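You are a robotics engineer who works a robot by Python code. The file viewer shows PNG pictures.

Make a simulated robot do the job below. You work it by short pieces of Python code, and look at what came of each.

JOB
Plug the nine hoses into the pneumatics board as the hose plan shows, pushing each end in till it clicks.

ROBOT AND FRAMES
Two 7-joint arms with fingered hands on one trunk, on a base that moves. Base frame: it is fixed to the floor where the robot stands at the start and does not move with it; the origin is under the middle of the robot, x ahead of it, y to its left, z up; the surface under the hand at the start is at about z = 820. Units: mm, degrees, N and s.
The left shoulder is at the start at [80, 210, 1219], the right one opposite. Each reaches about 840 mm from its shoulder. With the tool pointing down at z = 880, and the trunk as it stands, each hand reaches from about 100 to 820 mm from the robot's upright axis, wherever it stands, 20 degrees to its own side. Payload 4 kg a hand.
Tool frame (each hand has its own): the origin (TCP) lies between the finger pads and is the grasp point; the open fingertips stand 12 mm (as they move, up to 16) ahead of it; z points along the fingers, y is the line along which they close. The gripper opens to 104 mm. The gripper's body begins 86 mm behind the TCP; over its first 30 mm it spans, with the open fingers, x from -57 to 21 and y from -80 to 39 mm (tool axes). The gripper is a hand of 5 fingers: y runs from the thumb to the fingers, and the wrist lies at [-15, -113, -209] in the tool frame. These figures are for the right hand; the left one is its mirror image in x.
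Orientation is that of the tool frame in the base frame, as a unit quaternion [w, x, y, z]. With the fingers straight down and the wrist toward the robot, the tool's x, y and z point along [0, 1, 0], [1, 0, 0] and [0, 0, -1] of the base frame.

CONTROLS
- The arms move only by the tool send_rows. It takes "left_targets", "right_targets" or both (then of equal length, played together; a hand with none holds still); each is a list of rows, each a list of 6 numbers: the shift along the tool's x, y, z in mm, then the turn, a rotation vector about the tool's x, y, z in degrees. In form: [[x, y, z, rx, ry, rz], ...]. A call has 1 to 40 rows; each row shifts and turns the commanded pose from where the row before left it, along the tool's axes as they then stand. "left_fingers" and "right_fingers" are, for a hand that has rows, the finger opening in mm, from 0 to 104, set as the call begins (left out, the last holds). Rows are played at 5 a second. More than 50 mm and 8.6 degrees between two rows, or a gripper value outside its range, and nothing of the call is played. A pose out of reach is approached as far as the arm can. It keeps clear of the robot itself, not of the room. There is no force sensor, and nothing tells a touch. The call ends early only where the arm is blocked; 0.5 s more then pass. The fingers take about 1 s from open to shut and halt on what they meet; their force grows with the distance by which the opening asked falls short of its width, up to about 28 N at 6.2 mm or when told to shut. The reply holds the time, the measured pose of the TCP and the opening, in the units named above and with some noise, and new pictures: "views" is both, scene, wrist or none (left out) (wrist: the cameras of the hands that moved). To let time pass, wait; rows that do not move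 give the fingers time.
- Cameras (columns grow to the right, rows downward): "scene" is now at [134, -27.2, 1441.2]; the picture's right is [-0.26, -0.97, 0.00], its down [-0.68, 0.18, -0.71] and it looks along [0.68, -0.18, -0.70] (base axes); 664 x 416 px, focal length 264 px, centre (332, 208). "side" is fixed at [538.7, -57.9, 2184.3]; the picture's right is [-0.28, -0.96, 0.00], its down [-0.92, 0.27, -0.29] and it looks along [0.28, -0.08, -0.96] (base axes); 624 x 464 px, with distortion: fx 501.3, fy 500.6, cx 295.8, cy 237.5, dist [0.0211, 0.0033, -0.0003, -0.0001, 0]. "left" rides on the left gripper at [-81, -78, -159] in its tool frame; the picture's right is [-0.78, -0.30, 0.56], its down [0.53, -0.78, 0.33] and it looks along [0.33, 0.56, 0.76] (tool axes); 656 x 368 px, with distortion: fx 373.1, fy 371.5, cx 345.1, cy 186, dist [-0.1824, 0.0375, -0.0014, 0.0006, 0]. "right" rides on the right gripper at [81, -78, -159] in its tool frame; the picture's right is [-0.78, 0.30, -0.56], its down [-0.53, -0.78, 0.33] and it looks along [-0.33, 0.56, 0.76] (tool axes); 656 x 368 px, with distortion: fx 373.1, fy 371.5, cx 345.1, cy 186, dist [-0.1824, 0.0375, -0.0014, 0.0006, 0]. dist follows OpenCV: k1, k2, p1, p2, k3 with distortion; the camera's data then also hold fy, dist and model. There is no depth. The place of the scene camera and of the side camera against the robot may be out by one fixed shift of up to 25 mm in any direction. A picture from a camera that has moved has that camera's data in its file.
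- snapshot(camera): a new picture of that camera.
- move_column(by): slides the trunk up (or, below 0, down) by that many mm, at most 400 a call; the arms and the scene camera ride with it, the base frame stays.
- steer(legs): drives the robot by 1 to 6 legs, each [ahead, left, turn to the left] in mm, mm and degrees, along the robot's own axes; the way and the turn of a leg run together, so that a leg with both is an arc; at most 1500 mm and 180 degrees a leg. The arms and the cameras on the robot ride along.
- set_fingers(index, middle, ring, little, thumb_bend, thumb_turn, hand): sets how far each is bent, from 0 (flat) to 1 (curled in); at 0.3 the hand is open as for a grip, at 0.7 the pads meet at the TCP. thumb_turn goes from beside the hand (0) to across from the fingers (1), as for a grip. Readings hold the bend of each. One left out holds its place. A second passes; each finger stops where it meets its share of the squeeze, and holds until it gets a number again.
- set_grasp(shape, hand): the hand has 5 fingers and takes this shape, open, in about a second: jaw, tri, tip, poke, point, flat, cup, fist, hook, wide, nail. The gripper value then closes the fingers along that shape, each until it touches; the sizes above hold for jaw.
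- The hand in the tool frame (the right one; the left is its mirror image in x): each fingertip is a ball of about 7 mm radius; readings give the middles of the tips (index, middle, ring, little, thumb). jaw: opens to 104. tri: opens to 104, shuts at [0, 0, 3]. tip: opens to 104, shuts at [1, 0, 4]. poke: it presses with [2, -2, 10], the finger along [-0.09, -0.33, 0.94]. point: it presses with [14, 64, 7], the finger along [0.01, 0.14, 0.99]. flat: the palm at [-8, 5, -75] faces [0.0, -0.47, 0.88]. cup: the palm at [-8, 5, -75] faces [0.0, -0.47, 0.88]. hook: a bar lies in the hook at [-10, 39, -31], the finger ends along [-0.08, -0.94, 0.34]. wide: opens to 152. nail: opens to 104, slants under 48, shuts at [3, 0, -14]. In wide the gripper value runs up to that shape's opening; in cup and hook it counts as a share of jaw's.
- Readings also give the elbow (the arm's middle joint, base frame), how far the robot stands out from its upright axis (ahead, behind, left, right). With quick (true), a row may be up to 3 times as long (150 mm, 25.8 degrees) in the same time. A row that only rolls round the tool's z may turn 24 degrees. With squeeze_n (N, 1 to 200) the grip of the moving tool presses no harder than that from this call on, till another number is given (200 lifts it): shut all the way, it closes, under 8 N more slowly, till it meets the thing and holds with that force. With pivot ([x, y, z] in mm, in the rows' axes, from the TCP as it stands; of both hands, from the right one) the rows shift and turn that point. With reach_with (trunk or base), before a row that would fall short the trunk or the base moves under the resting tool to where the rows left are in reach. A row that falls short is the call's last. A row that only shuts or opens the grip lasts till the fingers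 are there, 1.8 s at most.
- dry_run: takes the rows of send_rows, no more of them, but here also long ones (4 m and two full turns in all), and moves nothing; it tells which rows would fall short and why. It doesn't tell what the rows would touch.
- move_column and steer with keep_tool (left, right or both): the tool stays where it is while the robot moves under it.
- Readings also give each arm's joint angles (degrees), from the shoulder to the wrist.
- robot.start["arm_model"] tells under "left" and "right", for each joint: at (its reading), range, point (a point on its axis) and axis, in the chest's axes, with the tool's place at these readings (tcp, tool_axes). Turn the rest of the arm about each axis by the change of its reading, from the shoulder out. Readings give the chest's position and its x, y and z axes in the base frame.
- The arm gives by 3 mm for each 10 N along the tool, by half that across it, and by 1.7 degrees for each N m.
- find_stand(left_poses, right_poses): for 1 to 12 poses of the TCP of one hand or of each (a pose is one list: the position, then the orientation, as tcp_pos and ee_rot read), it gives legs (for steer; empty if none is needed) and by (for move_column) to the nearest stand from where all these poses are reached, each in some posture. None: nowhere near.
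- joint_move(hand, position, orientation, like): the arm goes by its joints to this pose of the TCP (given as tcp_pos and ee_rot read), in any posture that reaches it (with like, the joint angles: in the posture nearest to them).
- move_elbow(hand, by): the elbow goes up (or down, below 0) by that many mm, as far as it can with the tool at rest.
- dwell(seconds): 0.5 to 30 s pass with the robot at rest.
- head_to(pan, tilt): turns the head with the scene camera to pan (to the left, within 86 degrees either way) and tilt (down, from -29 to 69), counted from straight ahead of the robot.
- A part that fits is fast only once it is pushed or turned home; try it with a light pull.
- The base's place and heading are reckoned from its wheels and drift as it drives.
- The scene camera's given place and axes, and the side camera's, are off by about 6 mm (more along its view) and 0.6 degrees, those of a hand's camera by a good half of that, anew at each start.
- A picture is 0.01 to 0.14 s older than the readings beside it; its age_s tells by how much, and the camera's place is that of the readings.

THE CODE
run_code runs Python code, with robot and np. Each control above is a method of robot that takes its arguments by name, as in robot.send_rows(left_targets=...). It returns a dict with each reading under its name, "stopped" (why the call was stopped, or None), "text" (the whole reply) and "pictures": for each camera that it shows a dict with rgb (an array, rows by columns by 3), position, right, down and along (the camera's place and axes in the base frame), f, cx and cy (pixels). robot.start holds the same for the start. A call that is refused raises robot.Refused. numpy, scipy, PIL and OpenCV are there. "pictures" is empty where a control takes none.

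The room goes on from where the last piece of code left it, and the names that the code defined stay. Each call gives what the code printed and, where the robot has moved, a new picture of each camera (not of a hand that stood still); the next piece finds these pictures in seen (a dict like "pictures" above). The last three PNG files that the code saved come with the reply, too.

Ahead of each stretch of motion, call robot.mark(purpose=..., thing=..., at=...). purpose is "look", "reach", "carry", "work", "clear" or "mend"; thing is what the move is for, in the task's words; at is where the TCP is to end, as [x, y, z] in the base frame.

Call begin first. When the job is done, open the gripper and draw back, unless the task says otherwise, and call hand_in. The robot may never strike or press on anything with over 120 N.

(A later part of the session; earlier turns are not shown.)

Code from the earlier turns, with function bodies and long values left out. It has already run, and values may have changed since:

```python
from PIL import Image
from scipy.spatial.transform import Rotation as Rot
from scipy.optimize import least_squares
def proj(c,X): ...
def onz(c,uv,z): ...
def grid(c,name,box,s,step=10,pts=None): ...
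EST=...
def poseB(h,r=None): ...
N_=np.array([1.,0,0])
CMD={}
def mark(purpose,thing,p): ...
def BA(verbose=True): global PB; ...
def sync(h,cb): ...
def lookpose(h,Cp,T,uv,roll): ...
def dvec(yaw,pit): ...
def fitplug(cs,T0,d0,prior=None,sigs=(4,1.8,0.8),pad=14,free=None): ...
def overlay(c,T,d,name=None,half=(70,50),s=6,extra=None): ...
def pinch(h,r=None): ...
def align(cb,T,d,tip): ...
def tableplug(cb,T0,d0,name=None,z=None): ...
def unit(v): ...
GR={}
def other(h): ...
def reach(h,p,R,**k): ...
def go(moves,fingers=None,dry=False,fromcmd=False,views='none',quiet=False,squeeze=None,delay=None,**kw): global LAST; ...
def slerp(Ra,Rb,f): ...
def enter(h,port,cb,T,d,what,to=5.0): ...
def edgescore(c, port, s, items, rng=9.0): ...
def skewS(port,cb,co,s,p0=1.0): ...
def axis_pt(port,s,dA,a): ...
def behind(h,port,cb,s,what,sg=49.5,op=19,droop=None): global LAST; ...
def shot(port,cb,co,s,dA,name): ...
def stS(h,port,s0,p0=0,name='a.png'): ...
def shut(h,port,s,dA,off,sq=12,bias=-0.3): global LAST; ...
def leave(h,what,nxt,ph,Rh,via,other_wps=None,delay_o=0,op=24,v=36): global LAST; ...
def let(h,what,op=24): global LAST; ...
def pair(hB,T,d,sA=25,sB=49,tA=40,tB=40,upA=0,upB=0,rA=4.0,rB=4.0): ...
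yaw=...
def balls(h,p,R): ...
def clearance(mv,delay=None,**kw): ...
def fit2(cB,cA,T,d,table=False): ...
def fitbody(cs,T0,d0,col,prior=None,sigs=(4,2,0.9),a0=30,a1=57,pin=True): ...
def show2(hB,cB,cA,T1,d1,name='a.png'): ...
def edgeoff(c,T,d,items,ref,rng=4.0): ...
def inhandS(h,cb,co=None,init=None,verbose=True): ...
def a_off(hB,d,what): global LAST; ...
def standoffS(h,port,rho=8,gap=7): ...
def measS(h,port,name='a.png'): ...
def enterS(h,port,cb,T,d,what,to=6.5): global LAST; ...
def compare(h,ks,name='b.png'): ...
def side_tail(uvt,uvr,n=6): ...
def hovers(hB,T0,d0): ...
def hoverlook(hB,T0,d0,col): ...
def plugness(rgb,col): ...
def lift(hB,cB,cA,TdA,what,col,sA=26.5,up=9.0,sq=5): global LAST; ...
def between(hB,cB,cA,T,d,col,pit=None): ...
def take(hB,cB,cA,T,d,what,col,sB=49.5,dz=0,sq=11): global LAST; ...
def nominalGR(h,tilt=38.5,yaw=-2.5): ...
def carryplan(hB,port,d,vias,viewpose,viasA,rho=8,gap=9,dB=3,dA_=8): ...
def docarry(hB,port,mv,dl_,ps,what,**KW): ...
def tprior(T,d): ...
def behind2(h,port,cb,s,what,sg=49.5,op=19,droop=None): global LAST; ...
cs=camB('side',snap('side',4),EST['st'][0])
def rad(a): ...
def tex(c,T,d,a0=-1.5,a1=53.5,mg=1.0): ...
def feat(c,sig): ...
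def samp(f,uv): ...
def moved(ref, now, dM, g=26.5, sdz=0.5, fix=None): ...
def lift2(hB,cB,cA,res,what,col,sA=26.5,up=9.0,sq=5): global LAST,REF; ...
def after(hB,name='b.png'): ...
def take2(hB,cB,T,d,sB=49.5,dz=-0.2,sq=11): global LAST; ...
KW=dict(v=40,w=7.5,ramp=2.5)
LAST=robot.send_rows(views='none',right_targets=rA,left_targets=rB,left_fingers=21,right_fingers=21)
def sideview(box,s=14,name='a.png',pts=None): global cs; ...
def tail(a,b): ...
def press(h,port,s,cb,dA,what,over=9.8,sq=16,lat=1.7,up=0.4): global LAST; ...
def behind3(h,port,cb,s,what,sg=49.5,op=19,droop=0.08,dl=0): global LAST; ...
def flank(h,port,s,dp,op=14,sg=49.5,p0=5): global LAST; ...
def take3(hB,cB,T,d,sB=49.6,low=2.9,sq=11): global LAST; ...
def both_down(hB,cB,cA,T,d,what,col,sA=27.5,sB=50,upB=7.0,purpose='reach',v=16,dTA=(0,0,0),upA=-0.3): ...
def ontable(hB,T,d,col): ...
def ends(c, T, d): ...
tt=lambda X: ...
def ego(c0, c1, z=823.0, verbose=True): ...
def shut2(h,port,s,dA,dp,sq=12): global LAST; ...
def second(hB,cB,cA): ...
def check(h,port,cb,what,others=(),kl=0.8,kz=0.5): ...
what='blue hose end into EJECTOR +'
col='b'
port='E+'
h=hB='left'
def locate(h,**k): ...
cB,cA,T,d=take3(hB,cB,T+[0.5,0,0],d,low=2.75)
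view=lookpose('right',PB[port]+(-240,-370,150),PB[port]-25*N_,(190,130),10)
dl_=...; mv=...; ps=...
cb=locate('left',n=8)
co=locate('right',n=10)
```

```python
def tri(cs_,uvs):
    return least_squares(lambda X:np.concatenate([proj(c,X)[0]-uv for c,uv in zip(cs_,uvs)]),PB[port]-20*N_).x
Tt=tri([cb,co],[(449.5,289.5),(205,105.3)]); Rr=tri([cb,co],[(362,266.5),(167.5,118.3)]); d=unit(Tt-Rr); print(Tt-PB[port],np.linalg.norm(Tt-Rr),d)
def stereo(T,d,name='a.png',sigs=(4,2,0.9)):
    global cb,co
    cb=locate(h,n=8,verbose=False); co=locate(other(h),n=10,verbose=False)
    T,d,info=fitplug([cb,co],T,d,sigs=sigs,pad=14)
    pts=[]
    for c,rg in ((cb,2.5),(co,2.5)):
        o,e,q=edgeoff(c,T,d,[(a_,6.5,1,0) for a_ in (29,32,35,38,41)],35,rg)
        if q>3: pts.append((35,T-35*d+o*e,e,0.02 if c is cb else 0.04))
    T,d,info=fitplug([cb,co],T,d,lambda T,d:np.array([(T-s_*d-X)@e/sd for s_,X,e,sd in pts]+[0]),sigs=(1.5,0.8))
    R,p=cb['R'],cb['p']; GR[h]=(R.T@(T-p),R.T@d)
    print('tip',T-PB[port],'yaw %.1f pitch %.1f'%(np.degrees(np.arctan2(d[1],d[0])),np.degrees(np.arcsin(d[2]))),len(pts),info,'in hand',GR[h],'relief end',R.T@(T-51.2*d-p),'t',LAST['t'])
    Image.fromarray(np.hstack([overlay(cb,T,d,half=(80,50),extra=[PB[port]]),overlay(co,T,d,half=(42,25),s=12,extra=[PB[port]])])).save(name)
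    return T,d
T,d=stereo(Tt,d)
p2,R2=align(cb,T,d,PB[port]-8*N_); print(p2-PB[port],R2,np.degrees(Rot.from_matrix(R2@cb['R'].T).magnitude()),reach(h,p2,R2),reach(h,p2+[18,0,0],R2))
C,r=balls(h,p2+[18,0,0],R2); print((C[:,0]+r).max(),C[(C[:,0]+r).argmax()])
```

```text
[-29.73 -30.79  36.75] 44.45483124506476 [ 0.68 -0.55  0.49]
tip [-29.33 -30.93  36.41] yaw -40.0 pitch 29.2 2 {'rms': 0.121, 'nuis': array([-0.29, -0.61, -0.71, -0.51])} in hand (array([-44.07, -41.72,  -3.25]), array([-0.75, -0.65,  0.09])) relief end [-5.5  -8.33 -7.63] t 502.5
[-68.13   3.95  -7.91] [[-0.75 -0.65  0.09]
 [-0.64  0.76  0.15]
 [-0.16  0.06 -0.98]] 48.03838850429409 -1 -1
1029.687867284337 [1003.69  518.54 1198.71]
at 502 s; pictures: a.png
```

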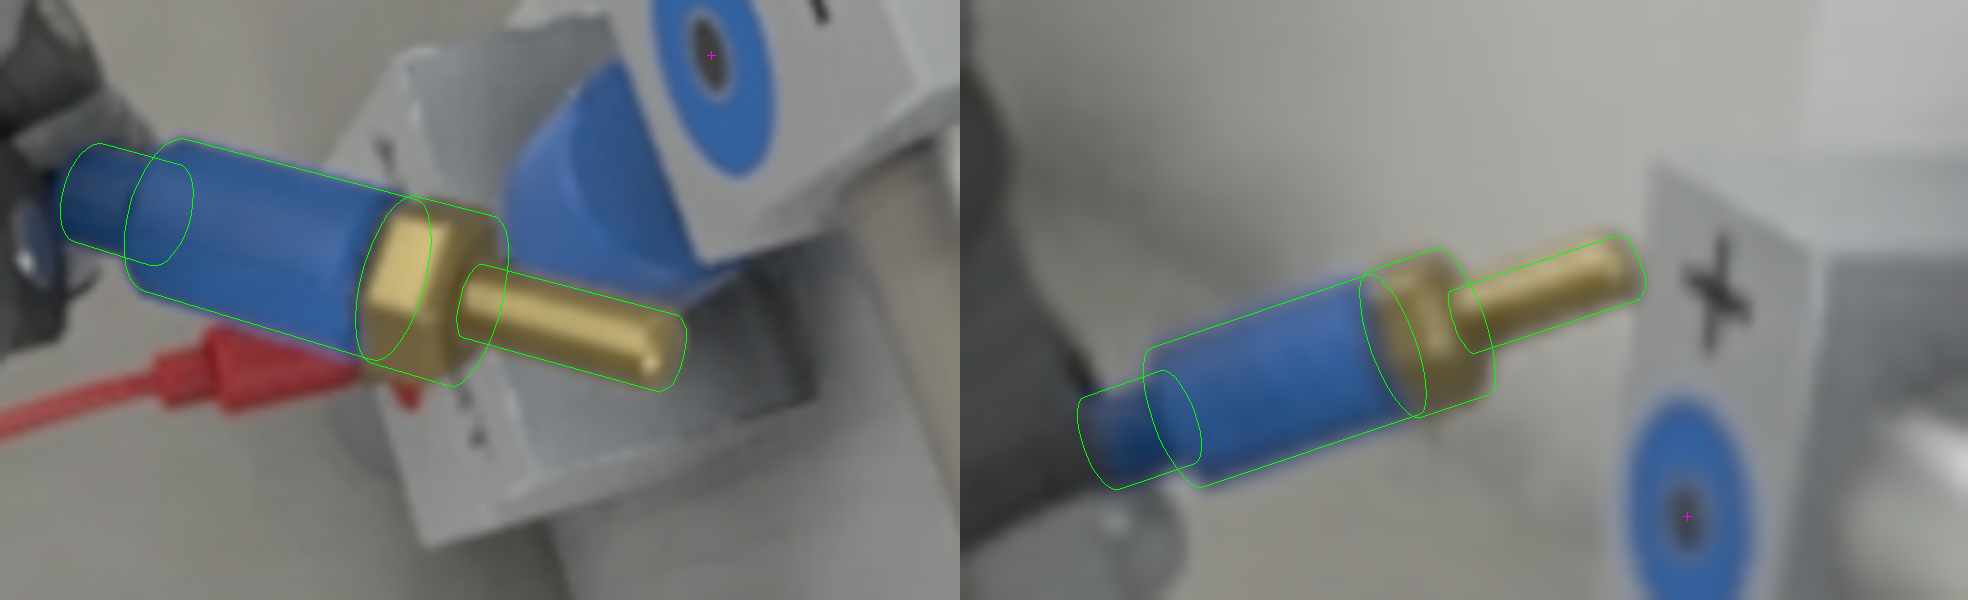

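```python
for l_ in (250,320,390):
    for hd_ in (-110,-90,-70,-50):
        T_=np.array([660.,l_,827.7]); d_=dvec(hd_,0); (pA,RA),(pB,RB)=pair('left',T_,d_,sA=27.5,sB=50,upA=-0.3,upB=7); (a_,_),(b_,_)=hovers('left',T_,d_)
        print(l_,hd_,'A',reach('right',pA,RA),reach('right',a_,RA),'B',reach('left',pB,RB),reach('left',b_,RB))
for uv in ((241,278),(215,269),(232,268),(282,272),(305,296),(325,305)): print(uv,onz(cs,uv,826).round(0))
```

```text
250 -110 A 45 42 B 14 16
250 -90 A 59 54 B 11 7
250 -70 A 63 63 B 20 13
250 -50 A 56 65 B 34 27
320 -110 A 26 40 B 16 18
320 -90 A 40 52 B 12 10
320 -70 A 43 55 B 15 10
320 -50 A 35 47 B 30 22
390 -110 A -1 -1 B 13 14
390 -90 A -1 25 B 14 13
390 -70 A 4 30 B 16 11
390 -50 A -1 17 B 23 17
(241, 278) [793. 376. 826.]
(215, 269) [808. 452. 826.]
(232, 268) [817. 406. 826.]
(282, 272) [826. 266. 826.]
(305, 296) [768. 194. 826.]
(325, 305) [751. 137. 826.]
at 502 s; pictures: none, as the robot has not moved
```

```python
Tt,dt=GR['left']; sync('left',cb); p,R=CMD['left']; pR,RR_=CMD['right']
for pit in (10,0,-8):
    dl_=dvec(-57,pit); Rl=Rot.align_vectors([dl_,[0,0,-1]],[dt,[0,0,1]],weights=[1e3,1])[0].as_matrix(); pl=np.array([662,335,836.]); print(pit,reach('left',pl,Rl),reach('left',pl+[0,30,60],Rl),pl+Rl@Tt,np.degrees(Rot.from_matrix(Rl@R.T).magnitude()))
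dl_=dvec(-57,0); Rl=Rot.align_vectors([dl_,[0,0,-1]],[dt,[0,0,1]],weights=[1e3,1])[0].as_matrix(); print(Rl)
T0=np.r_[(pl+Rl@Tt)[:2],827.7]; d0=dvec(-57,0); (hA_,RA),(hB_,RB)=hovers('left',T0,d0); print(hA_,hB_,np.degrees(Rot.from_matrix(Rl@RB.T).magnitude()))
wait=np.array([725,130,960.])
mv={'left':[(np.array([800,550,1015.]),slerp(R,Rl,0.1)),(np.array([700,450,925.]),slerp(R,Rl,0.55)),(pl+[0,14,30],Rl),(pl,Rl)],
    'right':[(np.array([770,170,1050.]),slerp(RR_,RA,0.45)),(wait,RA)]}
clearance(mv,{'left':1},v=32,w=6.5); print(go(mv,fromcmd=True,dry=True,delay={'left':1},v=32,w=6.5)[:200])
for hh in mv: print(hh,[reach(hh,*w) for w in mv[hh]])
```

```text
10 29 17 [691.2  285.09 854.72] 35.50809993115138
0 28 19 [692.49 283.1  844.42] 41.00609953424373
-8 26 19 [692.81 282.61 835.97] 46.45466987448056
[[-0.96  0.28  0.05]
 [ 0.28  0.96 -0.07]
 [-0.06 -0.06 -1.  ]]
[682.7  288.48 876.04] [652.85 327.08 874.79] 52.33659413648841
rows 16 hand gap [181, 185, 197, 216, 239, 254, 259, 260, 261, 252, 237, 206, 172, 138, 107, 90, 83] 
  board gap [44, 49, 60, 76, 92, 106, 118, 128, 138, 142, 144, 144, 144, 144, 144, 144, 144]
every row is in reach
left fingertips at the last pose, as now bent (base frame): [[746.0, 14.0, 835.0], [737.0, 28.0, 893.0], [723.0, 37.0, 899.0], [714.0, 43.0, 904.0], [739.0, 20.0, 835.0]]
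right f
left [33, 27, 23, 28]
right [55, 45]
at 502 s; pictures: scene, side
```

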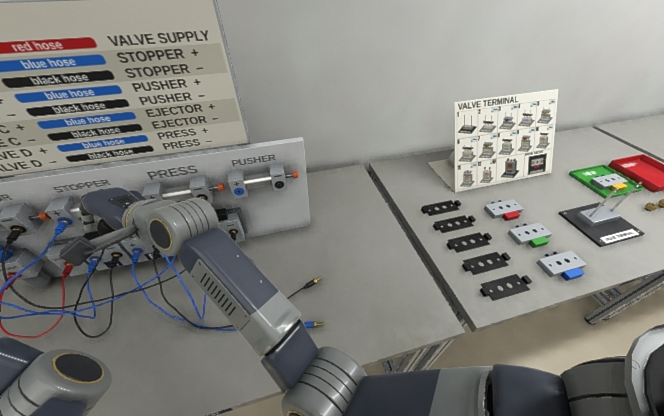

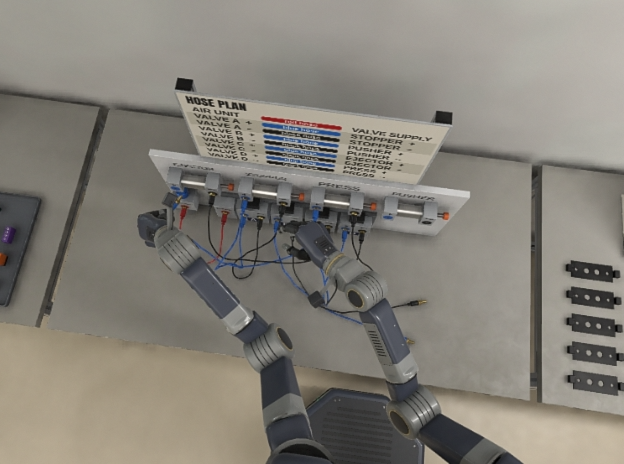

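```python
wait=np.array([690,130,945.]); mv['right']=[(np.array([745,170,1040.]),slerp(RR_,RA,0.45)),(wait,RA)]
kw=dict(fromcmd=True,delay={'left':1},v=32,w=6.5)
clearance(mv,{'left':1},v=32,w=6.5); tx=go(mv,dry=True,**kw); assert tx.startswith('every row'),tx
mark('mend','set down '+what+' to grip it anew',pl)
go(mv,quiet=True,**kw)
print(pinch('left'),poseB('left')[0]-pl)
cb=locate('left',n=5,verbose=False); T=cb['p']+cb['R']@Tt; d=cb['R']@dt; overlay(cb,T,d,'a.png',half=(90,60))
```

```text
rows 16 hand gap [181, 184, 193, 210, 229, 241, 243, 241, 240, 239, 227, 207, 173, 137, 104, 84, 76] 
  board gap [44, 50, 61, 81, 100, 119, 135, 148, 159, 171, 176, 179, 179, 179, 179, 179, 179]
(array([ 1.45, -3.05,  1.9 ]), array([-1.  , -0.01,  0.04]), np.float64(9.109335870413386)) [-0.55 -3.73  0.8 ]
at 507 s; pictures: scene, right, left, side, a.png
```

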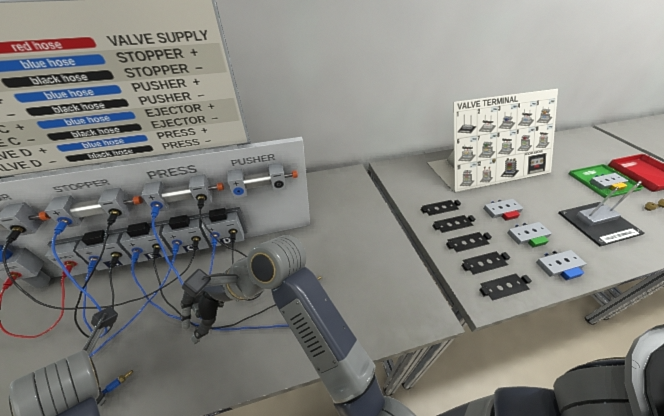

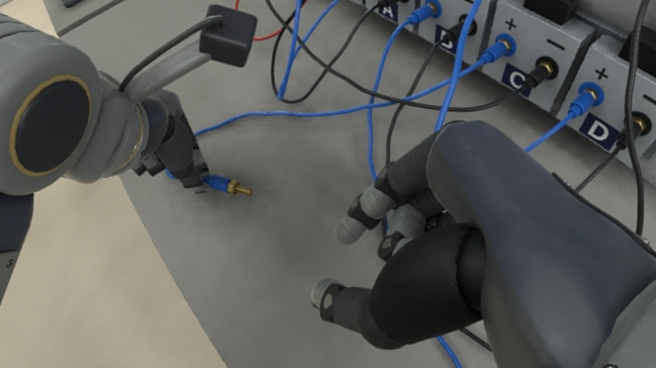

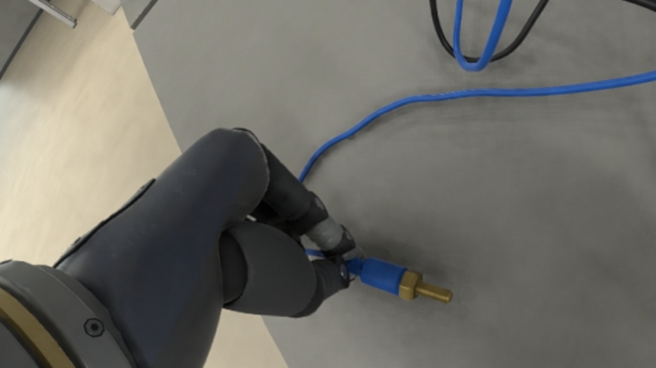

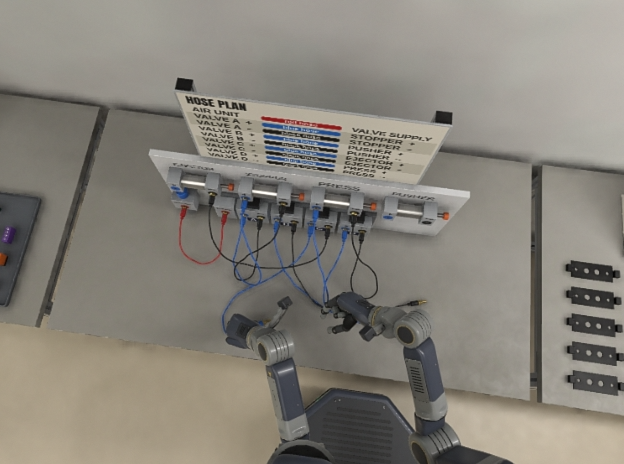

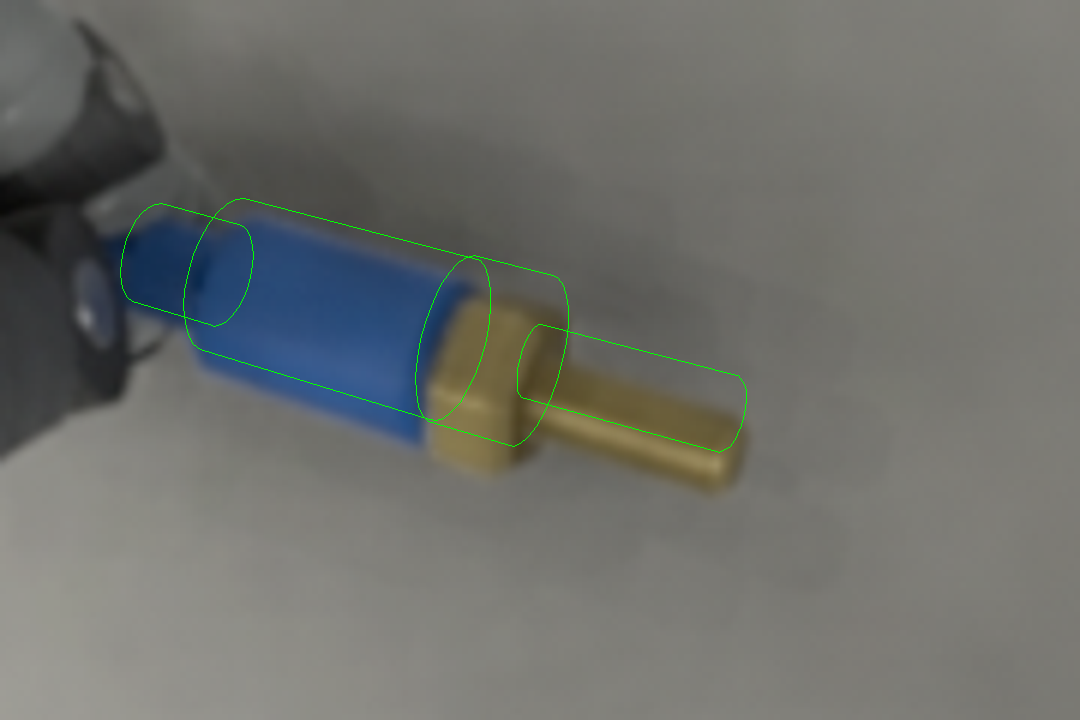

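```python
T0=np.r_[T[:2],827.7]+[-2.5,-1.5,0]; d0=dvec(-60,0); (hA_,RA),(hB_,RB)=hovers('left',T0,d0); hA_=hA_+[0,0,-4]
p,R=CMD['left']; pR,RR_=CMD['right']
mv={'left':[(p+[0,0,22],R),(hB_+[-4,8,3],slerp(R,RB,0.6)),(hB_,RB)],'right':[(hA_+[4,-50,32],RA),(hA_,RA)]}
dl_={'left':3,'right':8}; kw=dict(fromcmd=True,delay=dl_,v=30,w=7.5)
clearance(mv,dl_,v=30,w=7.5); tx=go(mv,dry=True,**kw); assert tx.startswith('every row'),tx
mark('mend','grip anew '+what,hB_)
go(mv,quiet=True,fingers={'left':21,'right':21},**kw)
cB=locate('left',n=5,verbose=False); cA=locate('right',n=5,verbose=False)
Image.fromarray(np.hstack([overlay(cB,T0,d0),overlay(cA,T0,d0)])).save('a.png')
```

```text
rows 16 hand gap [76, 76, 76, 76, 79, 88, 102, 120, 138, 153, 145, 123, 99, 74, 47, 32, 25] 
  board gap [179, 179, 179, 179, 179, 179, 179, 179, 179, 180, 181, 183, 186, 188, 190, 191, 192]
at 511 s; pictures: scene, right, left, side, a.png
```

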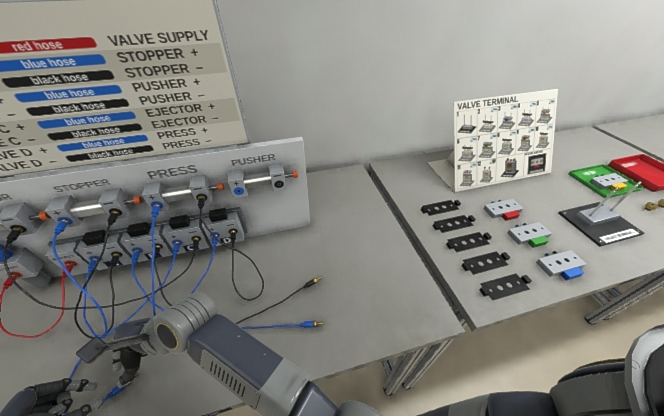

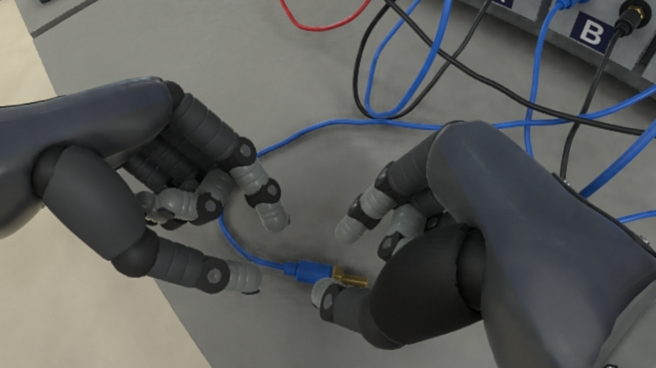

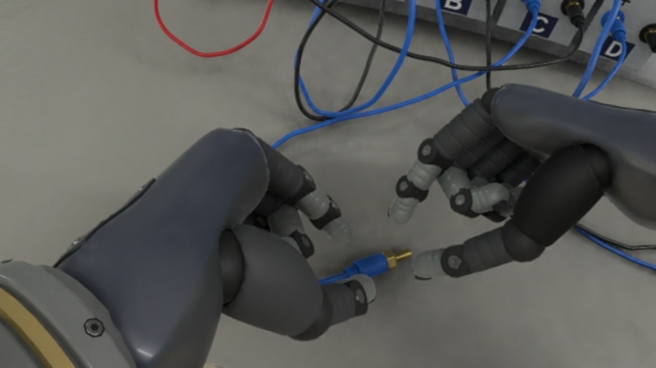

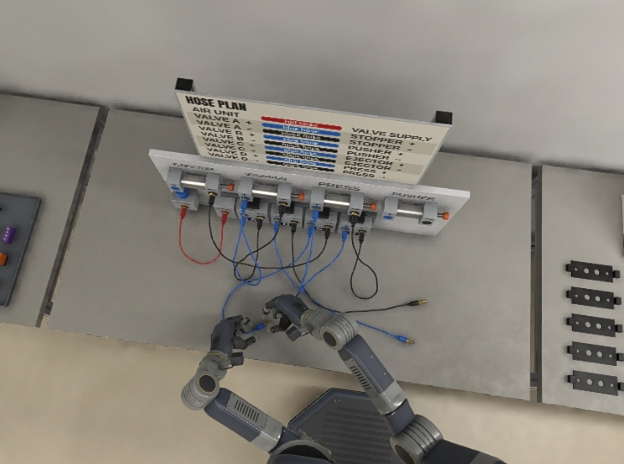

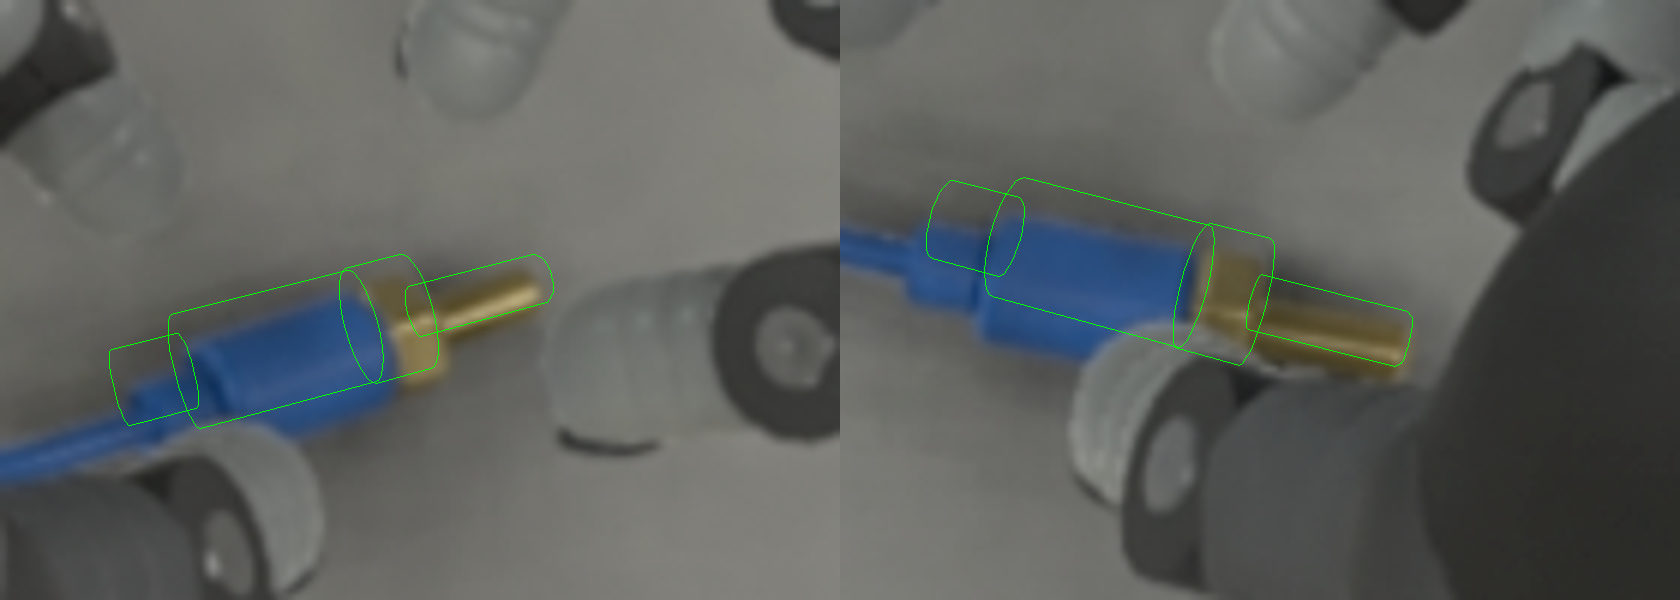

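```python
cB,cA,T,d=hoverlook(hB,T0+[-2,-1,0],dvec(-55,0),col)
TA,dA0,iA=tableplug(cA,T,d); print(TA-T,np.degrees(np.arctan2(dA0[1],dA0[0])),iA)
assert np.linalg.norm(TA-T)<4.5
cB,cA,res=both_down(hB,cB,cA,T,d,what,col,dTA=TA-T,upA=-0.6,purpose='mend')
```

```text
[688.71 275.92 827.69] -55.0 {'rms': 0.115, 'nuis': array([-0.03, -0.71])} [] []
[-0.85 -1.31 -0.  ] -64.65371579817652 {'rms': 0.15, 'nuis': array([-2.53, -0.38])}
B [688.64 276.07 827.69] -55.7 {'rms': 0.133, 'nuis': array([ 0.11, -0.67])} s 50.5 off [-0.67 -0.49  7.97] lag [-0.61 -0.13  0.97] []
A [689.69 275.02 827.7 ] -55.7 {'rms': 0.12, 'nuis': array([-0.17, -0.55])} s 29.6 off [0.55 0.37 2.32] lag [1.86 1.95 2.4 ] []
at 513 s; pictures: scene, right, left, side, a.png
```

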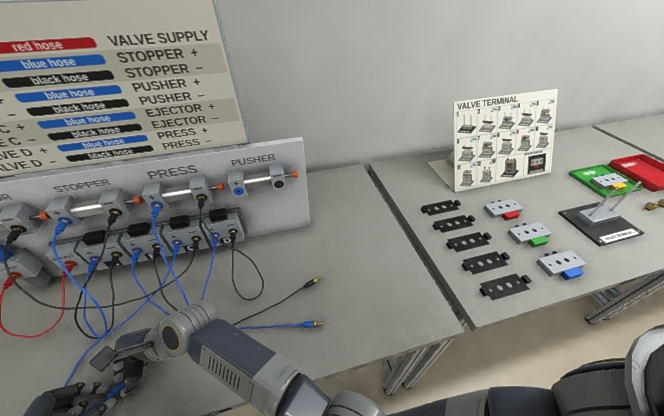

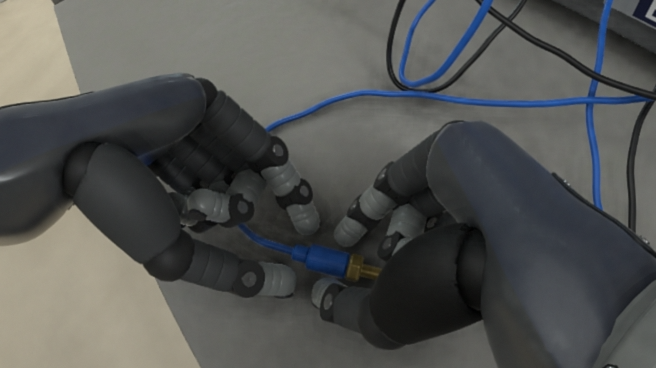

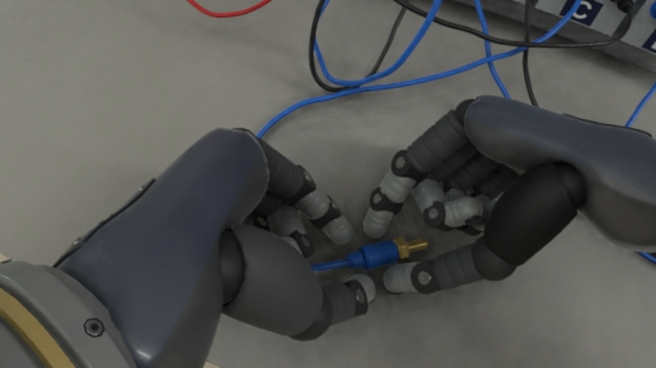

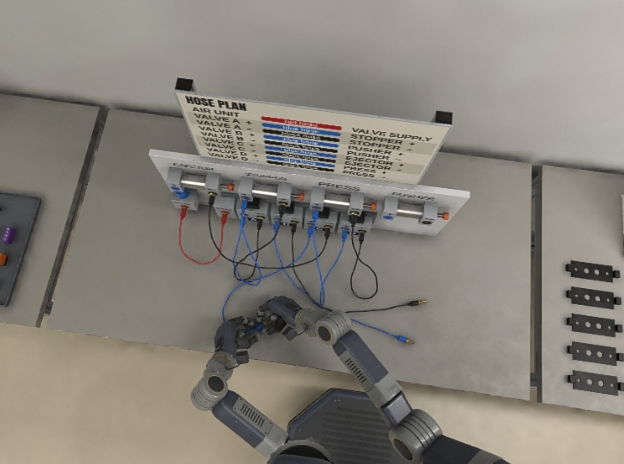

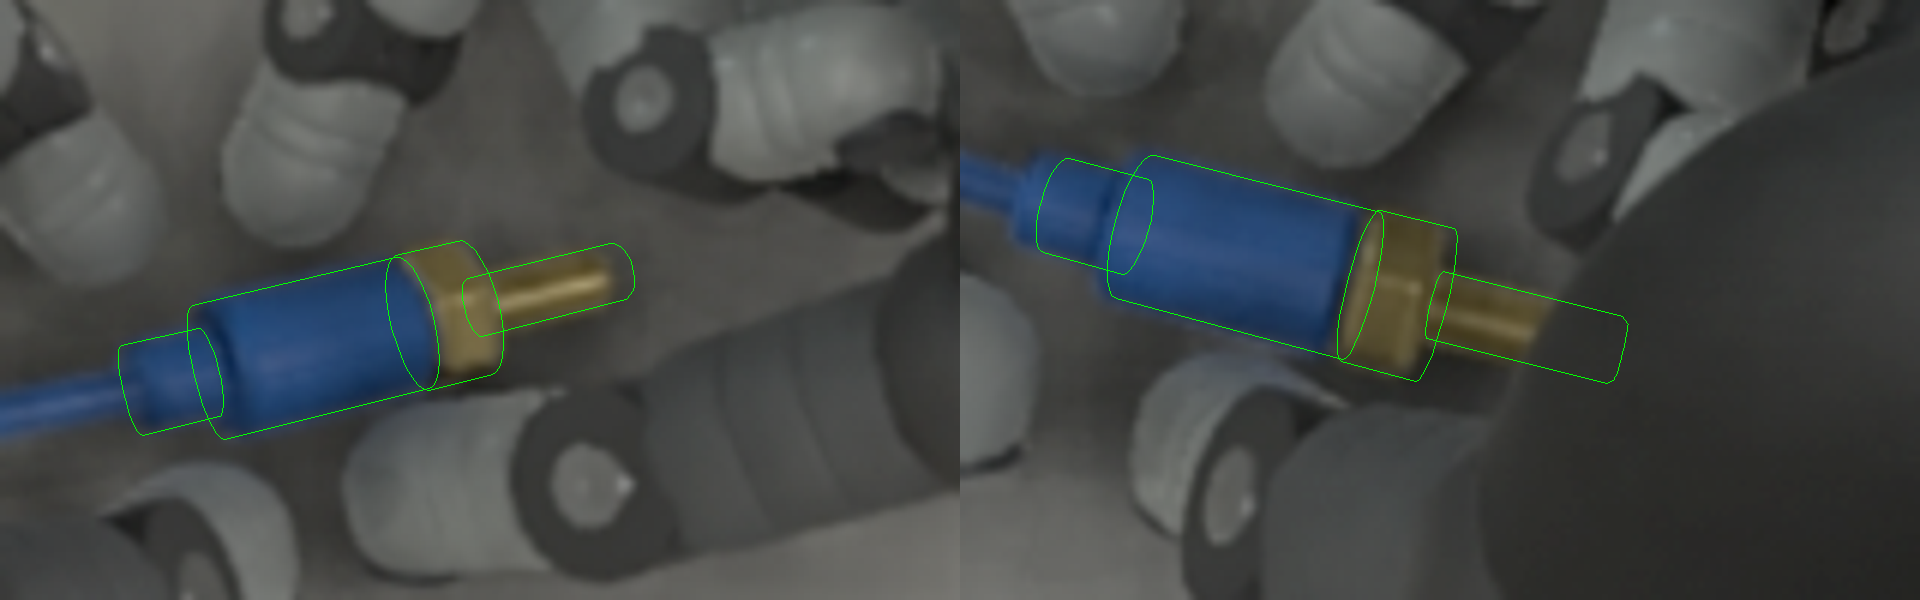

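```python
cB=locate('left',n=10,verbose=False); cA=locate('right',n=10,verbose=False)
MB=cB['p']+cB['R']@pinch('left')[0]; MA=cA['p']+cA['R']@pinch('right')[0]; ims=[]; FT={}
for pit in (0,-5,-9,-13):
    zc=EST['zt']+0.4   # axis height at the nut's front edge
    pr=lambda T_,d_:np.array([((T_-16.2*d_)[2]-zc)/0.02,(np.degrees(np.arcsin(d_[2]))-pit)/0.02])
    o=[]
    for c,(T_,d_) in ((cB,res['B']),(cA,res['A'])):
        d3=dvec(np.degrees(np.arctan2(d_[1],d_[0])),pit); T3=T_-16.2*d_+16.2*d3
        if c is cB: T2,d2,info=fitbody([c],T3,d3,col,prior=pr,pin=True); yaw=np.arctan2(d2[1],d2[0])
        else: T2,d2,info=fitplugM([c],T3,d3,lambda T_,d_:np.r_[pr(T_,d_),(np.arctan2(d_[1],d_[0])-yaw)/0.002],sigs=(3,0.8))
        o.append((T2,d2)); print(pit,T2,np.degrees(np.arctan2(d2[1],d2[0])).round(1),info,ends(c,T2,d2))
    FT[pit]=o; print('    B to go',o[0][0]-49.5*o[0][1]-MB,'A off',MA-(o[1][0]-((o[1][0]-MA)@o[1][1])*o[1][1]),(o[1][0]-MA)@o[1][1])
    if pit in (-5,-9,-13): ims.append(np.hstack([overlay(cB,*o[0],half=(80,33)),overlay(cA,*o[1],half=(80,33))]))
Image.fromarray(np.vstack(ims)).save('a.png')
```

```text
0 [688.65 275.41 828.1 ] -56.2 {'rms': 0.121, 'nuis': array([0.53])} [2.0, 23.25, 44.4, 51.5]
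0 [689.53 274.81 828.1 ] -56.2 {'rms': 0.119, 'nuis': array([-0.22, -0.54])} [1.3, 22.2, 45.65, 53.7]
    B to go [ 1.57 -0.75 -7.72] A off [0.56 0.38 1.99] 29.6517873611797
-5 [688.77 276.14 826.69] -54.5 {'rms': 0.103, 'nuis': array([0.44])} [1.6, 23.6, 44.65, 52.3]
-5 [689.79 275.27 826.69] -54.5 {'rms': 0.091, 'nuis': array([-0.3, -0.2])} [1.15, 22.55, 44.75, 52.9]
    B to go [ 0.55 -1.03 -4.82] A off [0.92 0.57 0.83] 29.581146393725646
-9 [688.73 276.92 825.56] -53.0 {'rms': 0.085, 'nuis': array([0.39])} [0.4, 23.85, 44.8, 52.6]
-9 [689.93 275.76 825.57] -53.1 {'rms': 0.081, 'nuis': array([-0.38,  0.07])} [0.95, 22.8, 44.2, 52.15]
    B to go [-0.22 -1.32 -2.51] A off [ 1.12  0.86 -0.07] 29.399927467341087
-13 [688.66 277.68 824.46] -51.6 {'rms': 0.08, 'nuis': array([0.39])} [-0.9, 24.15, 45.15, 53.15]
-13 [689.88 276.54 824.46] -51.6 {'rms': 0.07, 'nuis': array([-0.37,  0.06])} [0.35, 22.85, 43.55, 51.4]
    B to go [-0.84 -1.81 -0.23] A off [ 1.19  1.2  -0.86] 28.896716302507677
at 513 s; pictures: a.png
```

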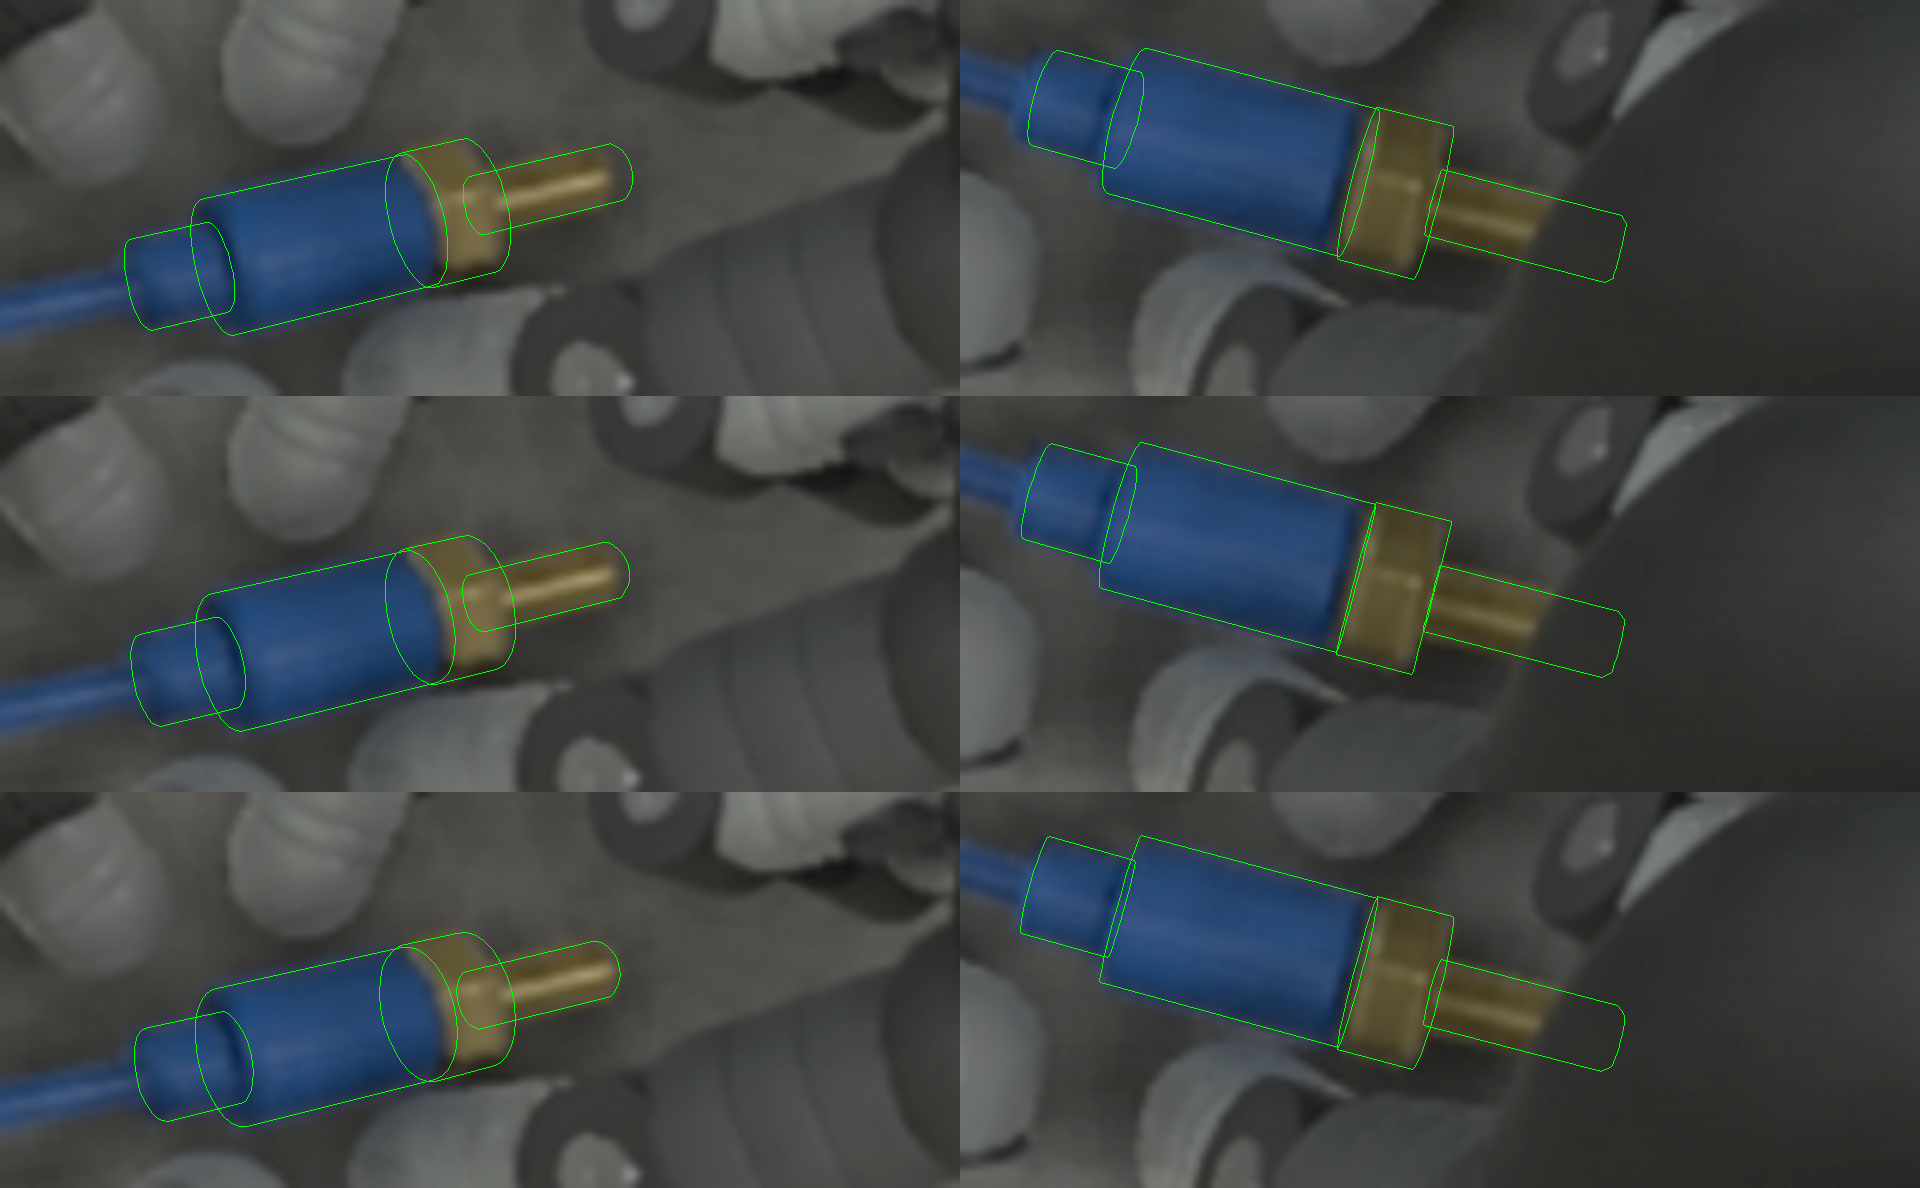

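```python
import inspect
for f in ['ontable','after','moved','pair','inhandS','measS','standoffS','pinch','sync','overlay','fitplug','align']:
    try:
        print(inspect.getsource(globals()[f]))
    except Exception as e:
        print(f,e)
print(FT)
print(CMD, poseB('left'), poseB('right'))
cB=locate('left',n=6,verbose=False); cA=locate('right',n=6,verbose=False)
Image.fromarray(np.hstack([overlay(cB,*FT[-13][0]),overlay(cA,*FT[-13][1])])).save('a.png')
Image.fromarray(np.hstack([robot.snapshot(camera='left')['rgb'] if 'rgb' in robot.snapshot(camera='left') else robot.snapshot(camera='left')['pictures']['left']['rgb'],robot.snapshot(camera='right')['rgb'] if 'rgb' in robot.snapshot(camera='right') else robot.snapshot(camera='right')['pictures']['right']['rgb']])).save('b.png')
```

```text
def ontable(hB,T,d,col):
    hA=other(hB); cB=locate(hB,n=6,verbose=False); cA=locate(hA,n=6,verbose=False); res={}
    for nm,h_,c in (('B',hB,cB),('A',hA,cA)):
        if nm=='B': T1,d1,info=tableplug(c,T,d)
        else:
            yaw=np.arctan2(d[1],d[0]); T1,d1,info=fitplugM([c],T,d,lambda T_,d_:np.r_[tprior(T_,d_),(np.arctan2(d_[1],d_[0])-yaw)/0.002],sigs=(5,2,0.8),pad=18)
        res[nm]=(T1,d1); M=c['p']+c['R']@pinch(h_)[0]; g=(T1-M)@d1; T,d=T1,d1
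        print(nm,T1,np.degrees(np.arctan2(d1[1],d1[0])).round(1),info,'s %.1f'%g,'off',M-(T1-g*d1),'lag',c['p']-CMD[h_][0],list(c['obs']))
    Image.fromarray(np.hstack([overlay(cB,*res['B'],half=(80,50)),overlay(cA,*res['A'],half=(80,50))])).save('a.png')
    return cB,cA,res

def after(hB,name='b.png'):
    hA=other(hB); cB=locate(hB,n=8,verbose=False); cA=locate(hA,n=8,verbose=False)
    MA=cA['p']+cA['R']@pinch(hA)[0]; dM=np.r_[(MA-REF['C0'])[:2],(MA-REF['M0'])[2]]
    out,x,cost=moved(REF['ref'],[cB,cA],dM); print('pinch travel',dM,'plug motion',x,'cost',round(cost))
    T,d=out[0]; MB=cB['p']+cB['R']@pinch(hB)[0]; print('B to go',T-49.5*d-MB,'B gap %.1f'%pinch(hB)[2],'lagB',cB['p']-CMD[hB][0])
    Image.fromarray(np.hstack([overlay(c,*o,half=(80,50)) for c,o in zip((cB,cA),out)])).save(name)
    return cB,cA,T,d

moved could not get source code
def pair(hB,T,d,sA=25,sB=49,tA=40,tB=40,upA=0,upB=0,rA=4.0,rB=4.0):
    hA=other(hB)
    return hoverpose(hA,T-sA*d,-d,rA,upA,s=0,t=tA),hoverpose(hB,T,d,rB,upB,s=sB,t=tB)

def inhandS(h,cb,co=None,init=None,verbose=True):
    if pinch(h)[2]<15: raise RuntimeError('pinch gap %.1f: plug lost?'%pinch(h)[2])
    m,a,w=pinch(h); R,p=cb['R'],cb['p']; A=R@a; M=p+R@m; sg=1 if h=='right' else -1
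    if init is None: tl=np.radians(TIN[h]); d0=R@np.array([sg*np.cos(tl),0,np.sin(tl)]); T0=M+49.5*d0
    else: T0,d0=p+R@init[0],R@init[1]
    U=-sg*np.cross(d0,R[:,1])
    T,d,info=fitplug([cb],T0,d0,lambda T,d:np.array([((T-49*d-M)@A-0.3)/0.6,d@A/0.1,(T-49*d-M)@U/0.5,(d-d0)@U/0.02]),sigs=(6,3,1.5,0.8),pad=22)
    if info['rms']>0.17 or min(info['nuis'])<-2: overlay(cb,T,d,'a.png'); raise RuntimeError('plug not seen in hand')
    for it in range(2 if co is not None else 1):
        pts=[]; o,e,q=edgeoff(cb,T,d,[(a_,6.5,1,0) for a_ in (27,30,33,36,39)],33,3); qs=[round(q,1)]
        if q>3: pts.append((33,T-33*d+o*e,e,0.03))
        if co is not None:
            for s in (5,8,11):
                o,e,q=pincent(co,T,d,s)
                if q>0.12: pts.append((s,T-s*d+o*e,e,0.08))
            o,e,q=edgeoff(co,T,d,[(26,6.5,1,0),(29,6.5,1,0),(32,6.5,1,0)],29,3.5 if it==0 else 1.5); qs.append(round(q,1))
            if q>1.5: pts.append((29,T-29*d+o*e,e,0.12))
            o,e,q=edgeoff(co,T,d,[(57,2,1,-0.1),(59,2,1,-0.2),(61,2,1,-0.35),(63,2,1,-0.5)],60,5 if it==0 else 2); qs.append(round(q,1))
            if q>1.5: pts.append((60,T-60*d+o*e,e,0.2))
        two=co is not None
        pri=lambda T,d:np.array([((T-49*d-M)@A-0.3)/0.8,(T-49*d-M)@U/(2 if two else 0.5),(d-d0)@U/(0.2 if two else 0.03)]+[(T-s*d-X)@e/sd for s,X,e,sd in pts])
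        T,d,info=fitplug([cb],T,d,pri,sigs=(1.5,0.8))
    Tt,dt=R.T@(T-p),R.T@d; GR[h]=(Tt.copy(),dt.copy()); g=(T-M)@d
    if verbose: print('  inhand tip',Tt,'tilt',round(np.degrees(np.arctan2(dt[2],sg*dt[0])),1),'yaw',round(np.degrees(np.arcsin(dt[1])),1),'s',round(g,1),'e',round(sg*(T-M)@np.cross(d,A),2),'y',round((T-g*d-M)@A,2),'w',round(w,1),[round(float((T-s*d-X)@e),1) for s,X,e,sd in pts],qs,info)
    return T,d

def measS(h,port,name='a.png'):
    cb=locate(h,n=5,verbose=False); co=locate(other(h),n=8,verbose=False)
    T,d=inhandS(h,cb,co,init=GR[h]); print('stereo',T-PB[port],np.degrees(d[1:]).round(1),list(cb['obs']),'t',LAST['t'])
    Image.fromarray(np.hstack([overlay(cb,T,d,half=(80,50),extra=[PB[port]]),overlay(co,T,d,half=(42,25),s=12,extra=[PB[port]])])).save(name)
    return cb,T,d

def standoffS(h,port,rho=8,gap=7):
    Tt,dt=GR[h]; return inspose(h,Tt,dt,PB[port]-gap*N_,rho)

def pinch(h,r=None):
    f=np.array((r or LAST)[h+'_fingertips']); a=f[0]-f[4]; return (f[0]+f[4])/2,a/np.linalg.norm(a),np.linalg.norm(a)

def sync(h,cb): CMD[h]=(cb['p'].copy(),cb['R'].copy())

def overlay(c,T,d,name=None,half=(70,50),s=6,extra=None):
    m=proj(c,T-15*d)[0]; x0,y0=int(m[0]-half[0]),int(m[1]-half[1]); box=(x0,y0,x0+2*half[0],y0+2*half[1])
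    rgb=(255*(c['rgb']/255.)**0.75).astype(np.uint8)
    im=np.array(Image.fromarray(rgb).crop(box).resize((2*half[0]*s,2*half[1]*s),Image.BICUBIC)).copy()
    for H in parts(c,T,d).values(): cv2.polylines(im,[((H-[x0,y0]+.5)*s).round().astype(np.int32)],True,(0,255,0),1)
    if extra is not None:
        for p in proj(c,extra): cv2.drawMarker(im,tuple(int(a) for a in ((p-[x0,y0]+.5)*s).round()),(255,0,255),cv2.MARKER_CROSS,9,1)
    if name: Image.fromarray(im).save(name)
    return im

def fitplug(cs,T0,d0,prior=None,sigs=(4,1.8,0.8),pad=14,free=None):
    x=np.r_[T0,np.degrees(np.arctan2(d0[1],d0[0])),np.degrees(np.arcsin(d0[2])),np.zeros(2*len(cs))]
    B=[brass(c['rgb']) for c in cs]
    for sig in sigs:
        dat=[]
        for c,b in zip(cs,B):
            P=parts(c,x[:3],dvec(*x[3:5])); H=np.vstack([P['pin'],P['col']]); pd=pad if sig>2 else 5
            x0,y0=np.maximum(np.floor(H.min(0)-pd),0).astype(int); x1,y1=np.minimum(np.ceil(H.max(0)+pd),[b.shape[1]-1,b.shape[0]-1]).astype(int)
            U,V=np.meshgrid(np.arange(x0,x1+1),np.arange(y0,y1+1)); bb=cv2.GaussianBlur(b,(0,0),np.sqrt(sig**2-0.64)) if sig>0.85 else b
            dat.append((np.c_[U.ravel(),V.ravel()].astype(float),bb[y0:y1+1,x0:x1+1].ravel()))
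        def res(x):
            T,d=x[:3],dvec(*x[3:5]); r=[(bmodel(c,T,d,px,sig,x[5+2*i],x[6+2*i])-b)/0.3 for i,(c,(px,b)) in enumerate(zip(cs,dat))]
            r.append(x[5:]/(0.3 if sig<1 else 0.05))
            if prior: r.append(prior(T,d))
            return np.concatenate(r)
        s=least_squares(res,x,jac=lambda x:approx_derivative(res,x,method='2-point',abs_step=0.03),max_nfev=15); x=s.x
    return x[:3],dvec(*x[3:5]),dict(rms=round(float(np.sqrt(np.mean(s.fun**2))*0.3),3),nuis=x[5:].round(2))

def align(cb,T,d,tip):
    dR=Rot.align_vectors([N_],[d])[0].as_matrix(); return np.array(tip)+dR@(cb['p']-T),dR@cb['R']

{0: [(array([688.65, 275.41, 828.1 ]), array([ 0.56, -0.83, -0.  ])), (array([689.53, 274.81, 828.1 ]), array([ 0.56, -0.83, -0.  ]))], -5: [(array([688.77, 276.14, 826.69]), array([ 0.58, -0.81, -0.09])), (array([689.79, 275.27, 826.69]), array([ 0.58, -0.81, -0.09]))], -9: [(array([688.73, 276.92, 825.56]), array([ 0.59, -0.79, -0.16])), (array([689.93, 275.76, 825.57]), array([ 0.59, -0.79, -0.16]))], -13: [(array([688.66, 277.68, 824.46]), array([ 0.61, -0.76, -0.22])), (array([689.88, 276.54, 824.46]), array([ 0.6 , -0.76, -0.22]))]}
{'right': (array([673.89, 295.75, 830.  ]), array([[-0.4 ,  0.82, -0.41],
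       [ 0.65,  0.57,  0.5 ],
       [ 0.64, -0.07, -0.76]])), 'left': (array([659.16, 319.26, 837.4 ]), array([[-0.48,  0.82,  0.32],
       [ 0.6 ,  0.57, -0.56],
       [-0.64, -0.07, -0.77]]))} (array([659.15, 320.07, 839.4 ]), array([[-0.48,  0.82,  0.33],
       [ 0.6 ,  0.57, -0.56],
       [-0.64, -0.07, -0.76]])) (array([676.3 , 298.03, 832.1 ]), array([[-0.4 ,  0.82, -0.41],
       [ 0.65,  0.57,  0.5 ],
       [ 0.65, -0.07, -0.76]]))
at 513 s; pictures: a.png, b.png
```

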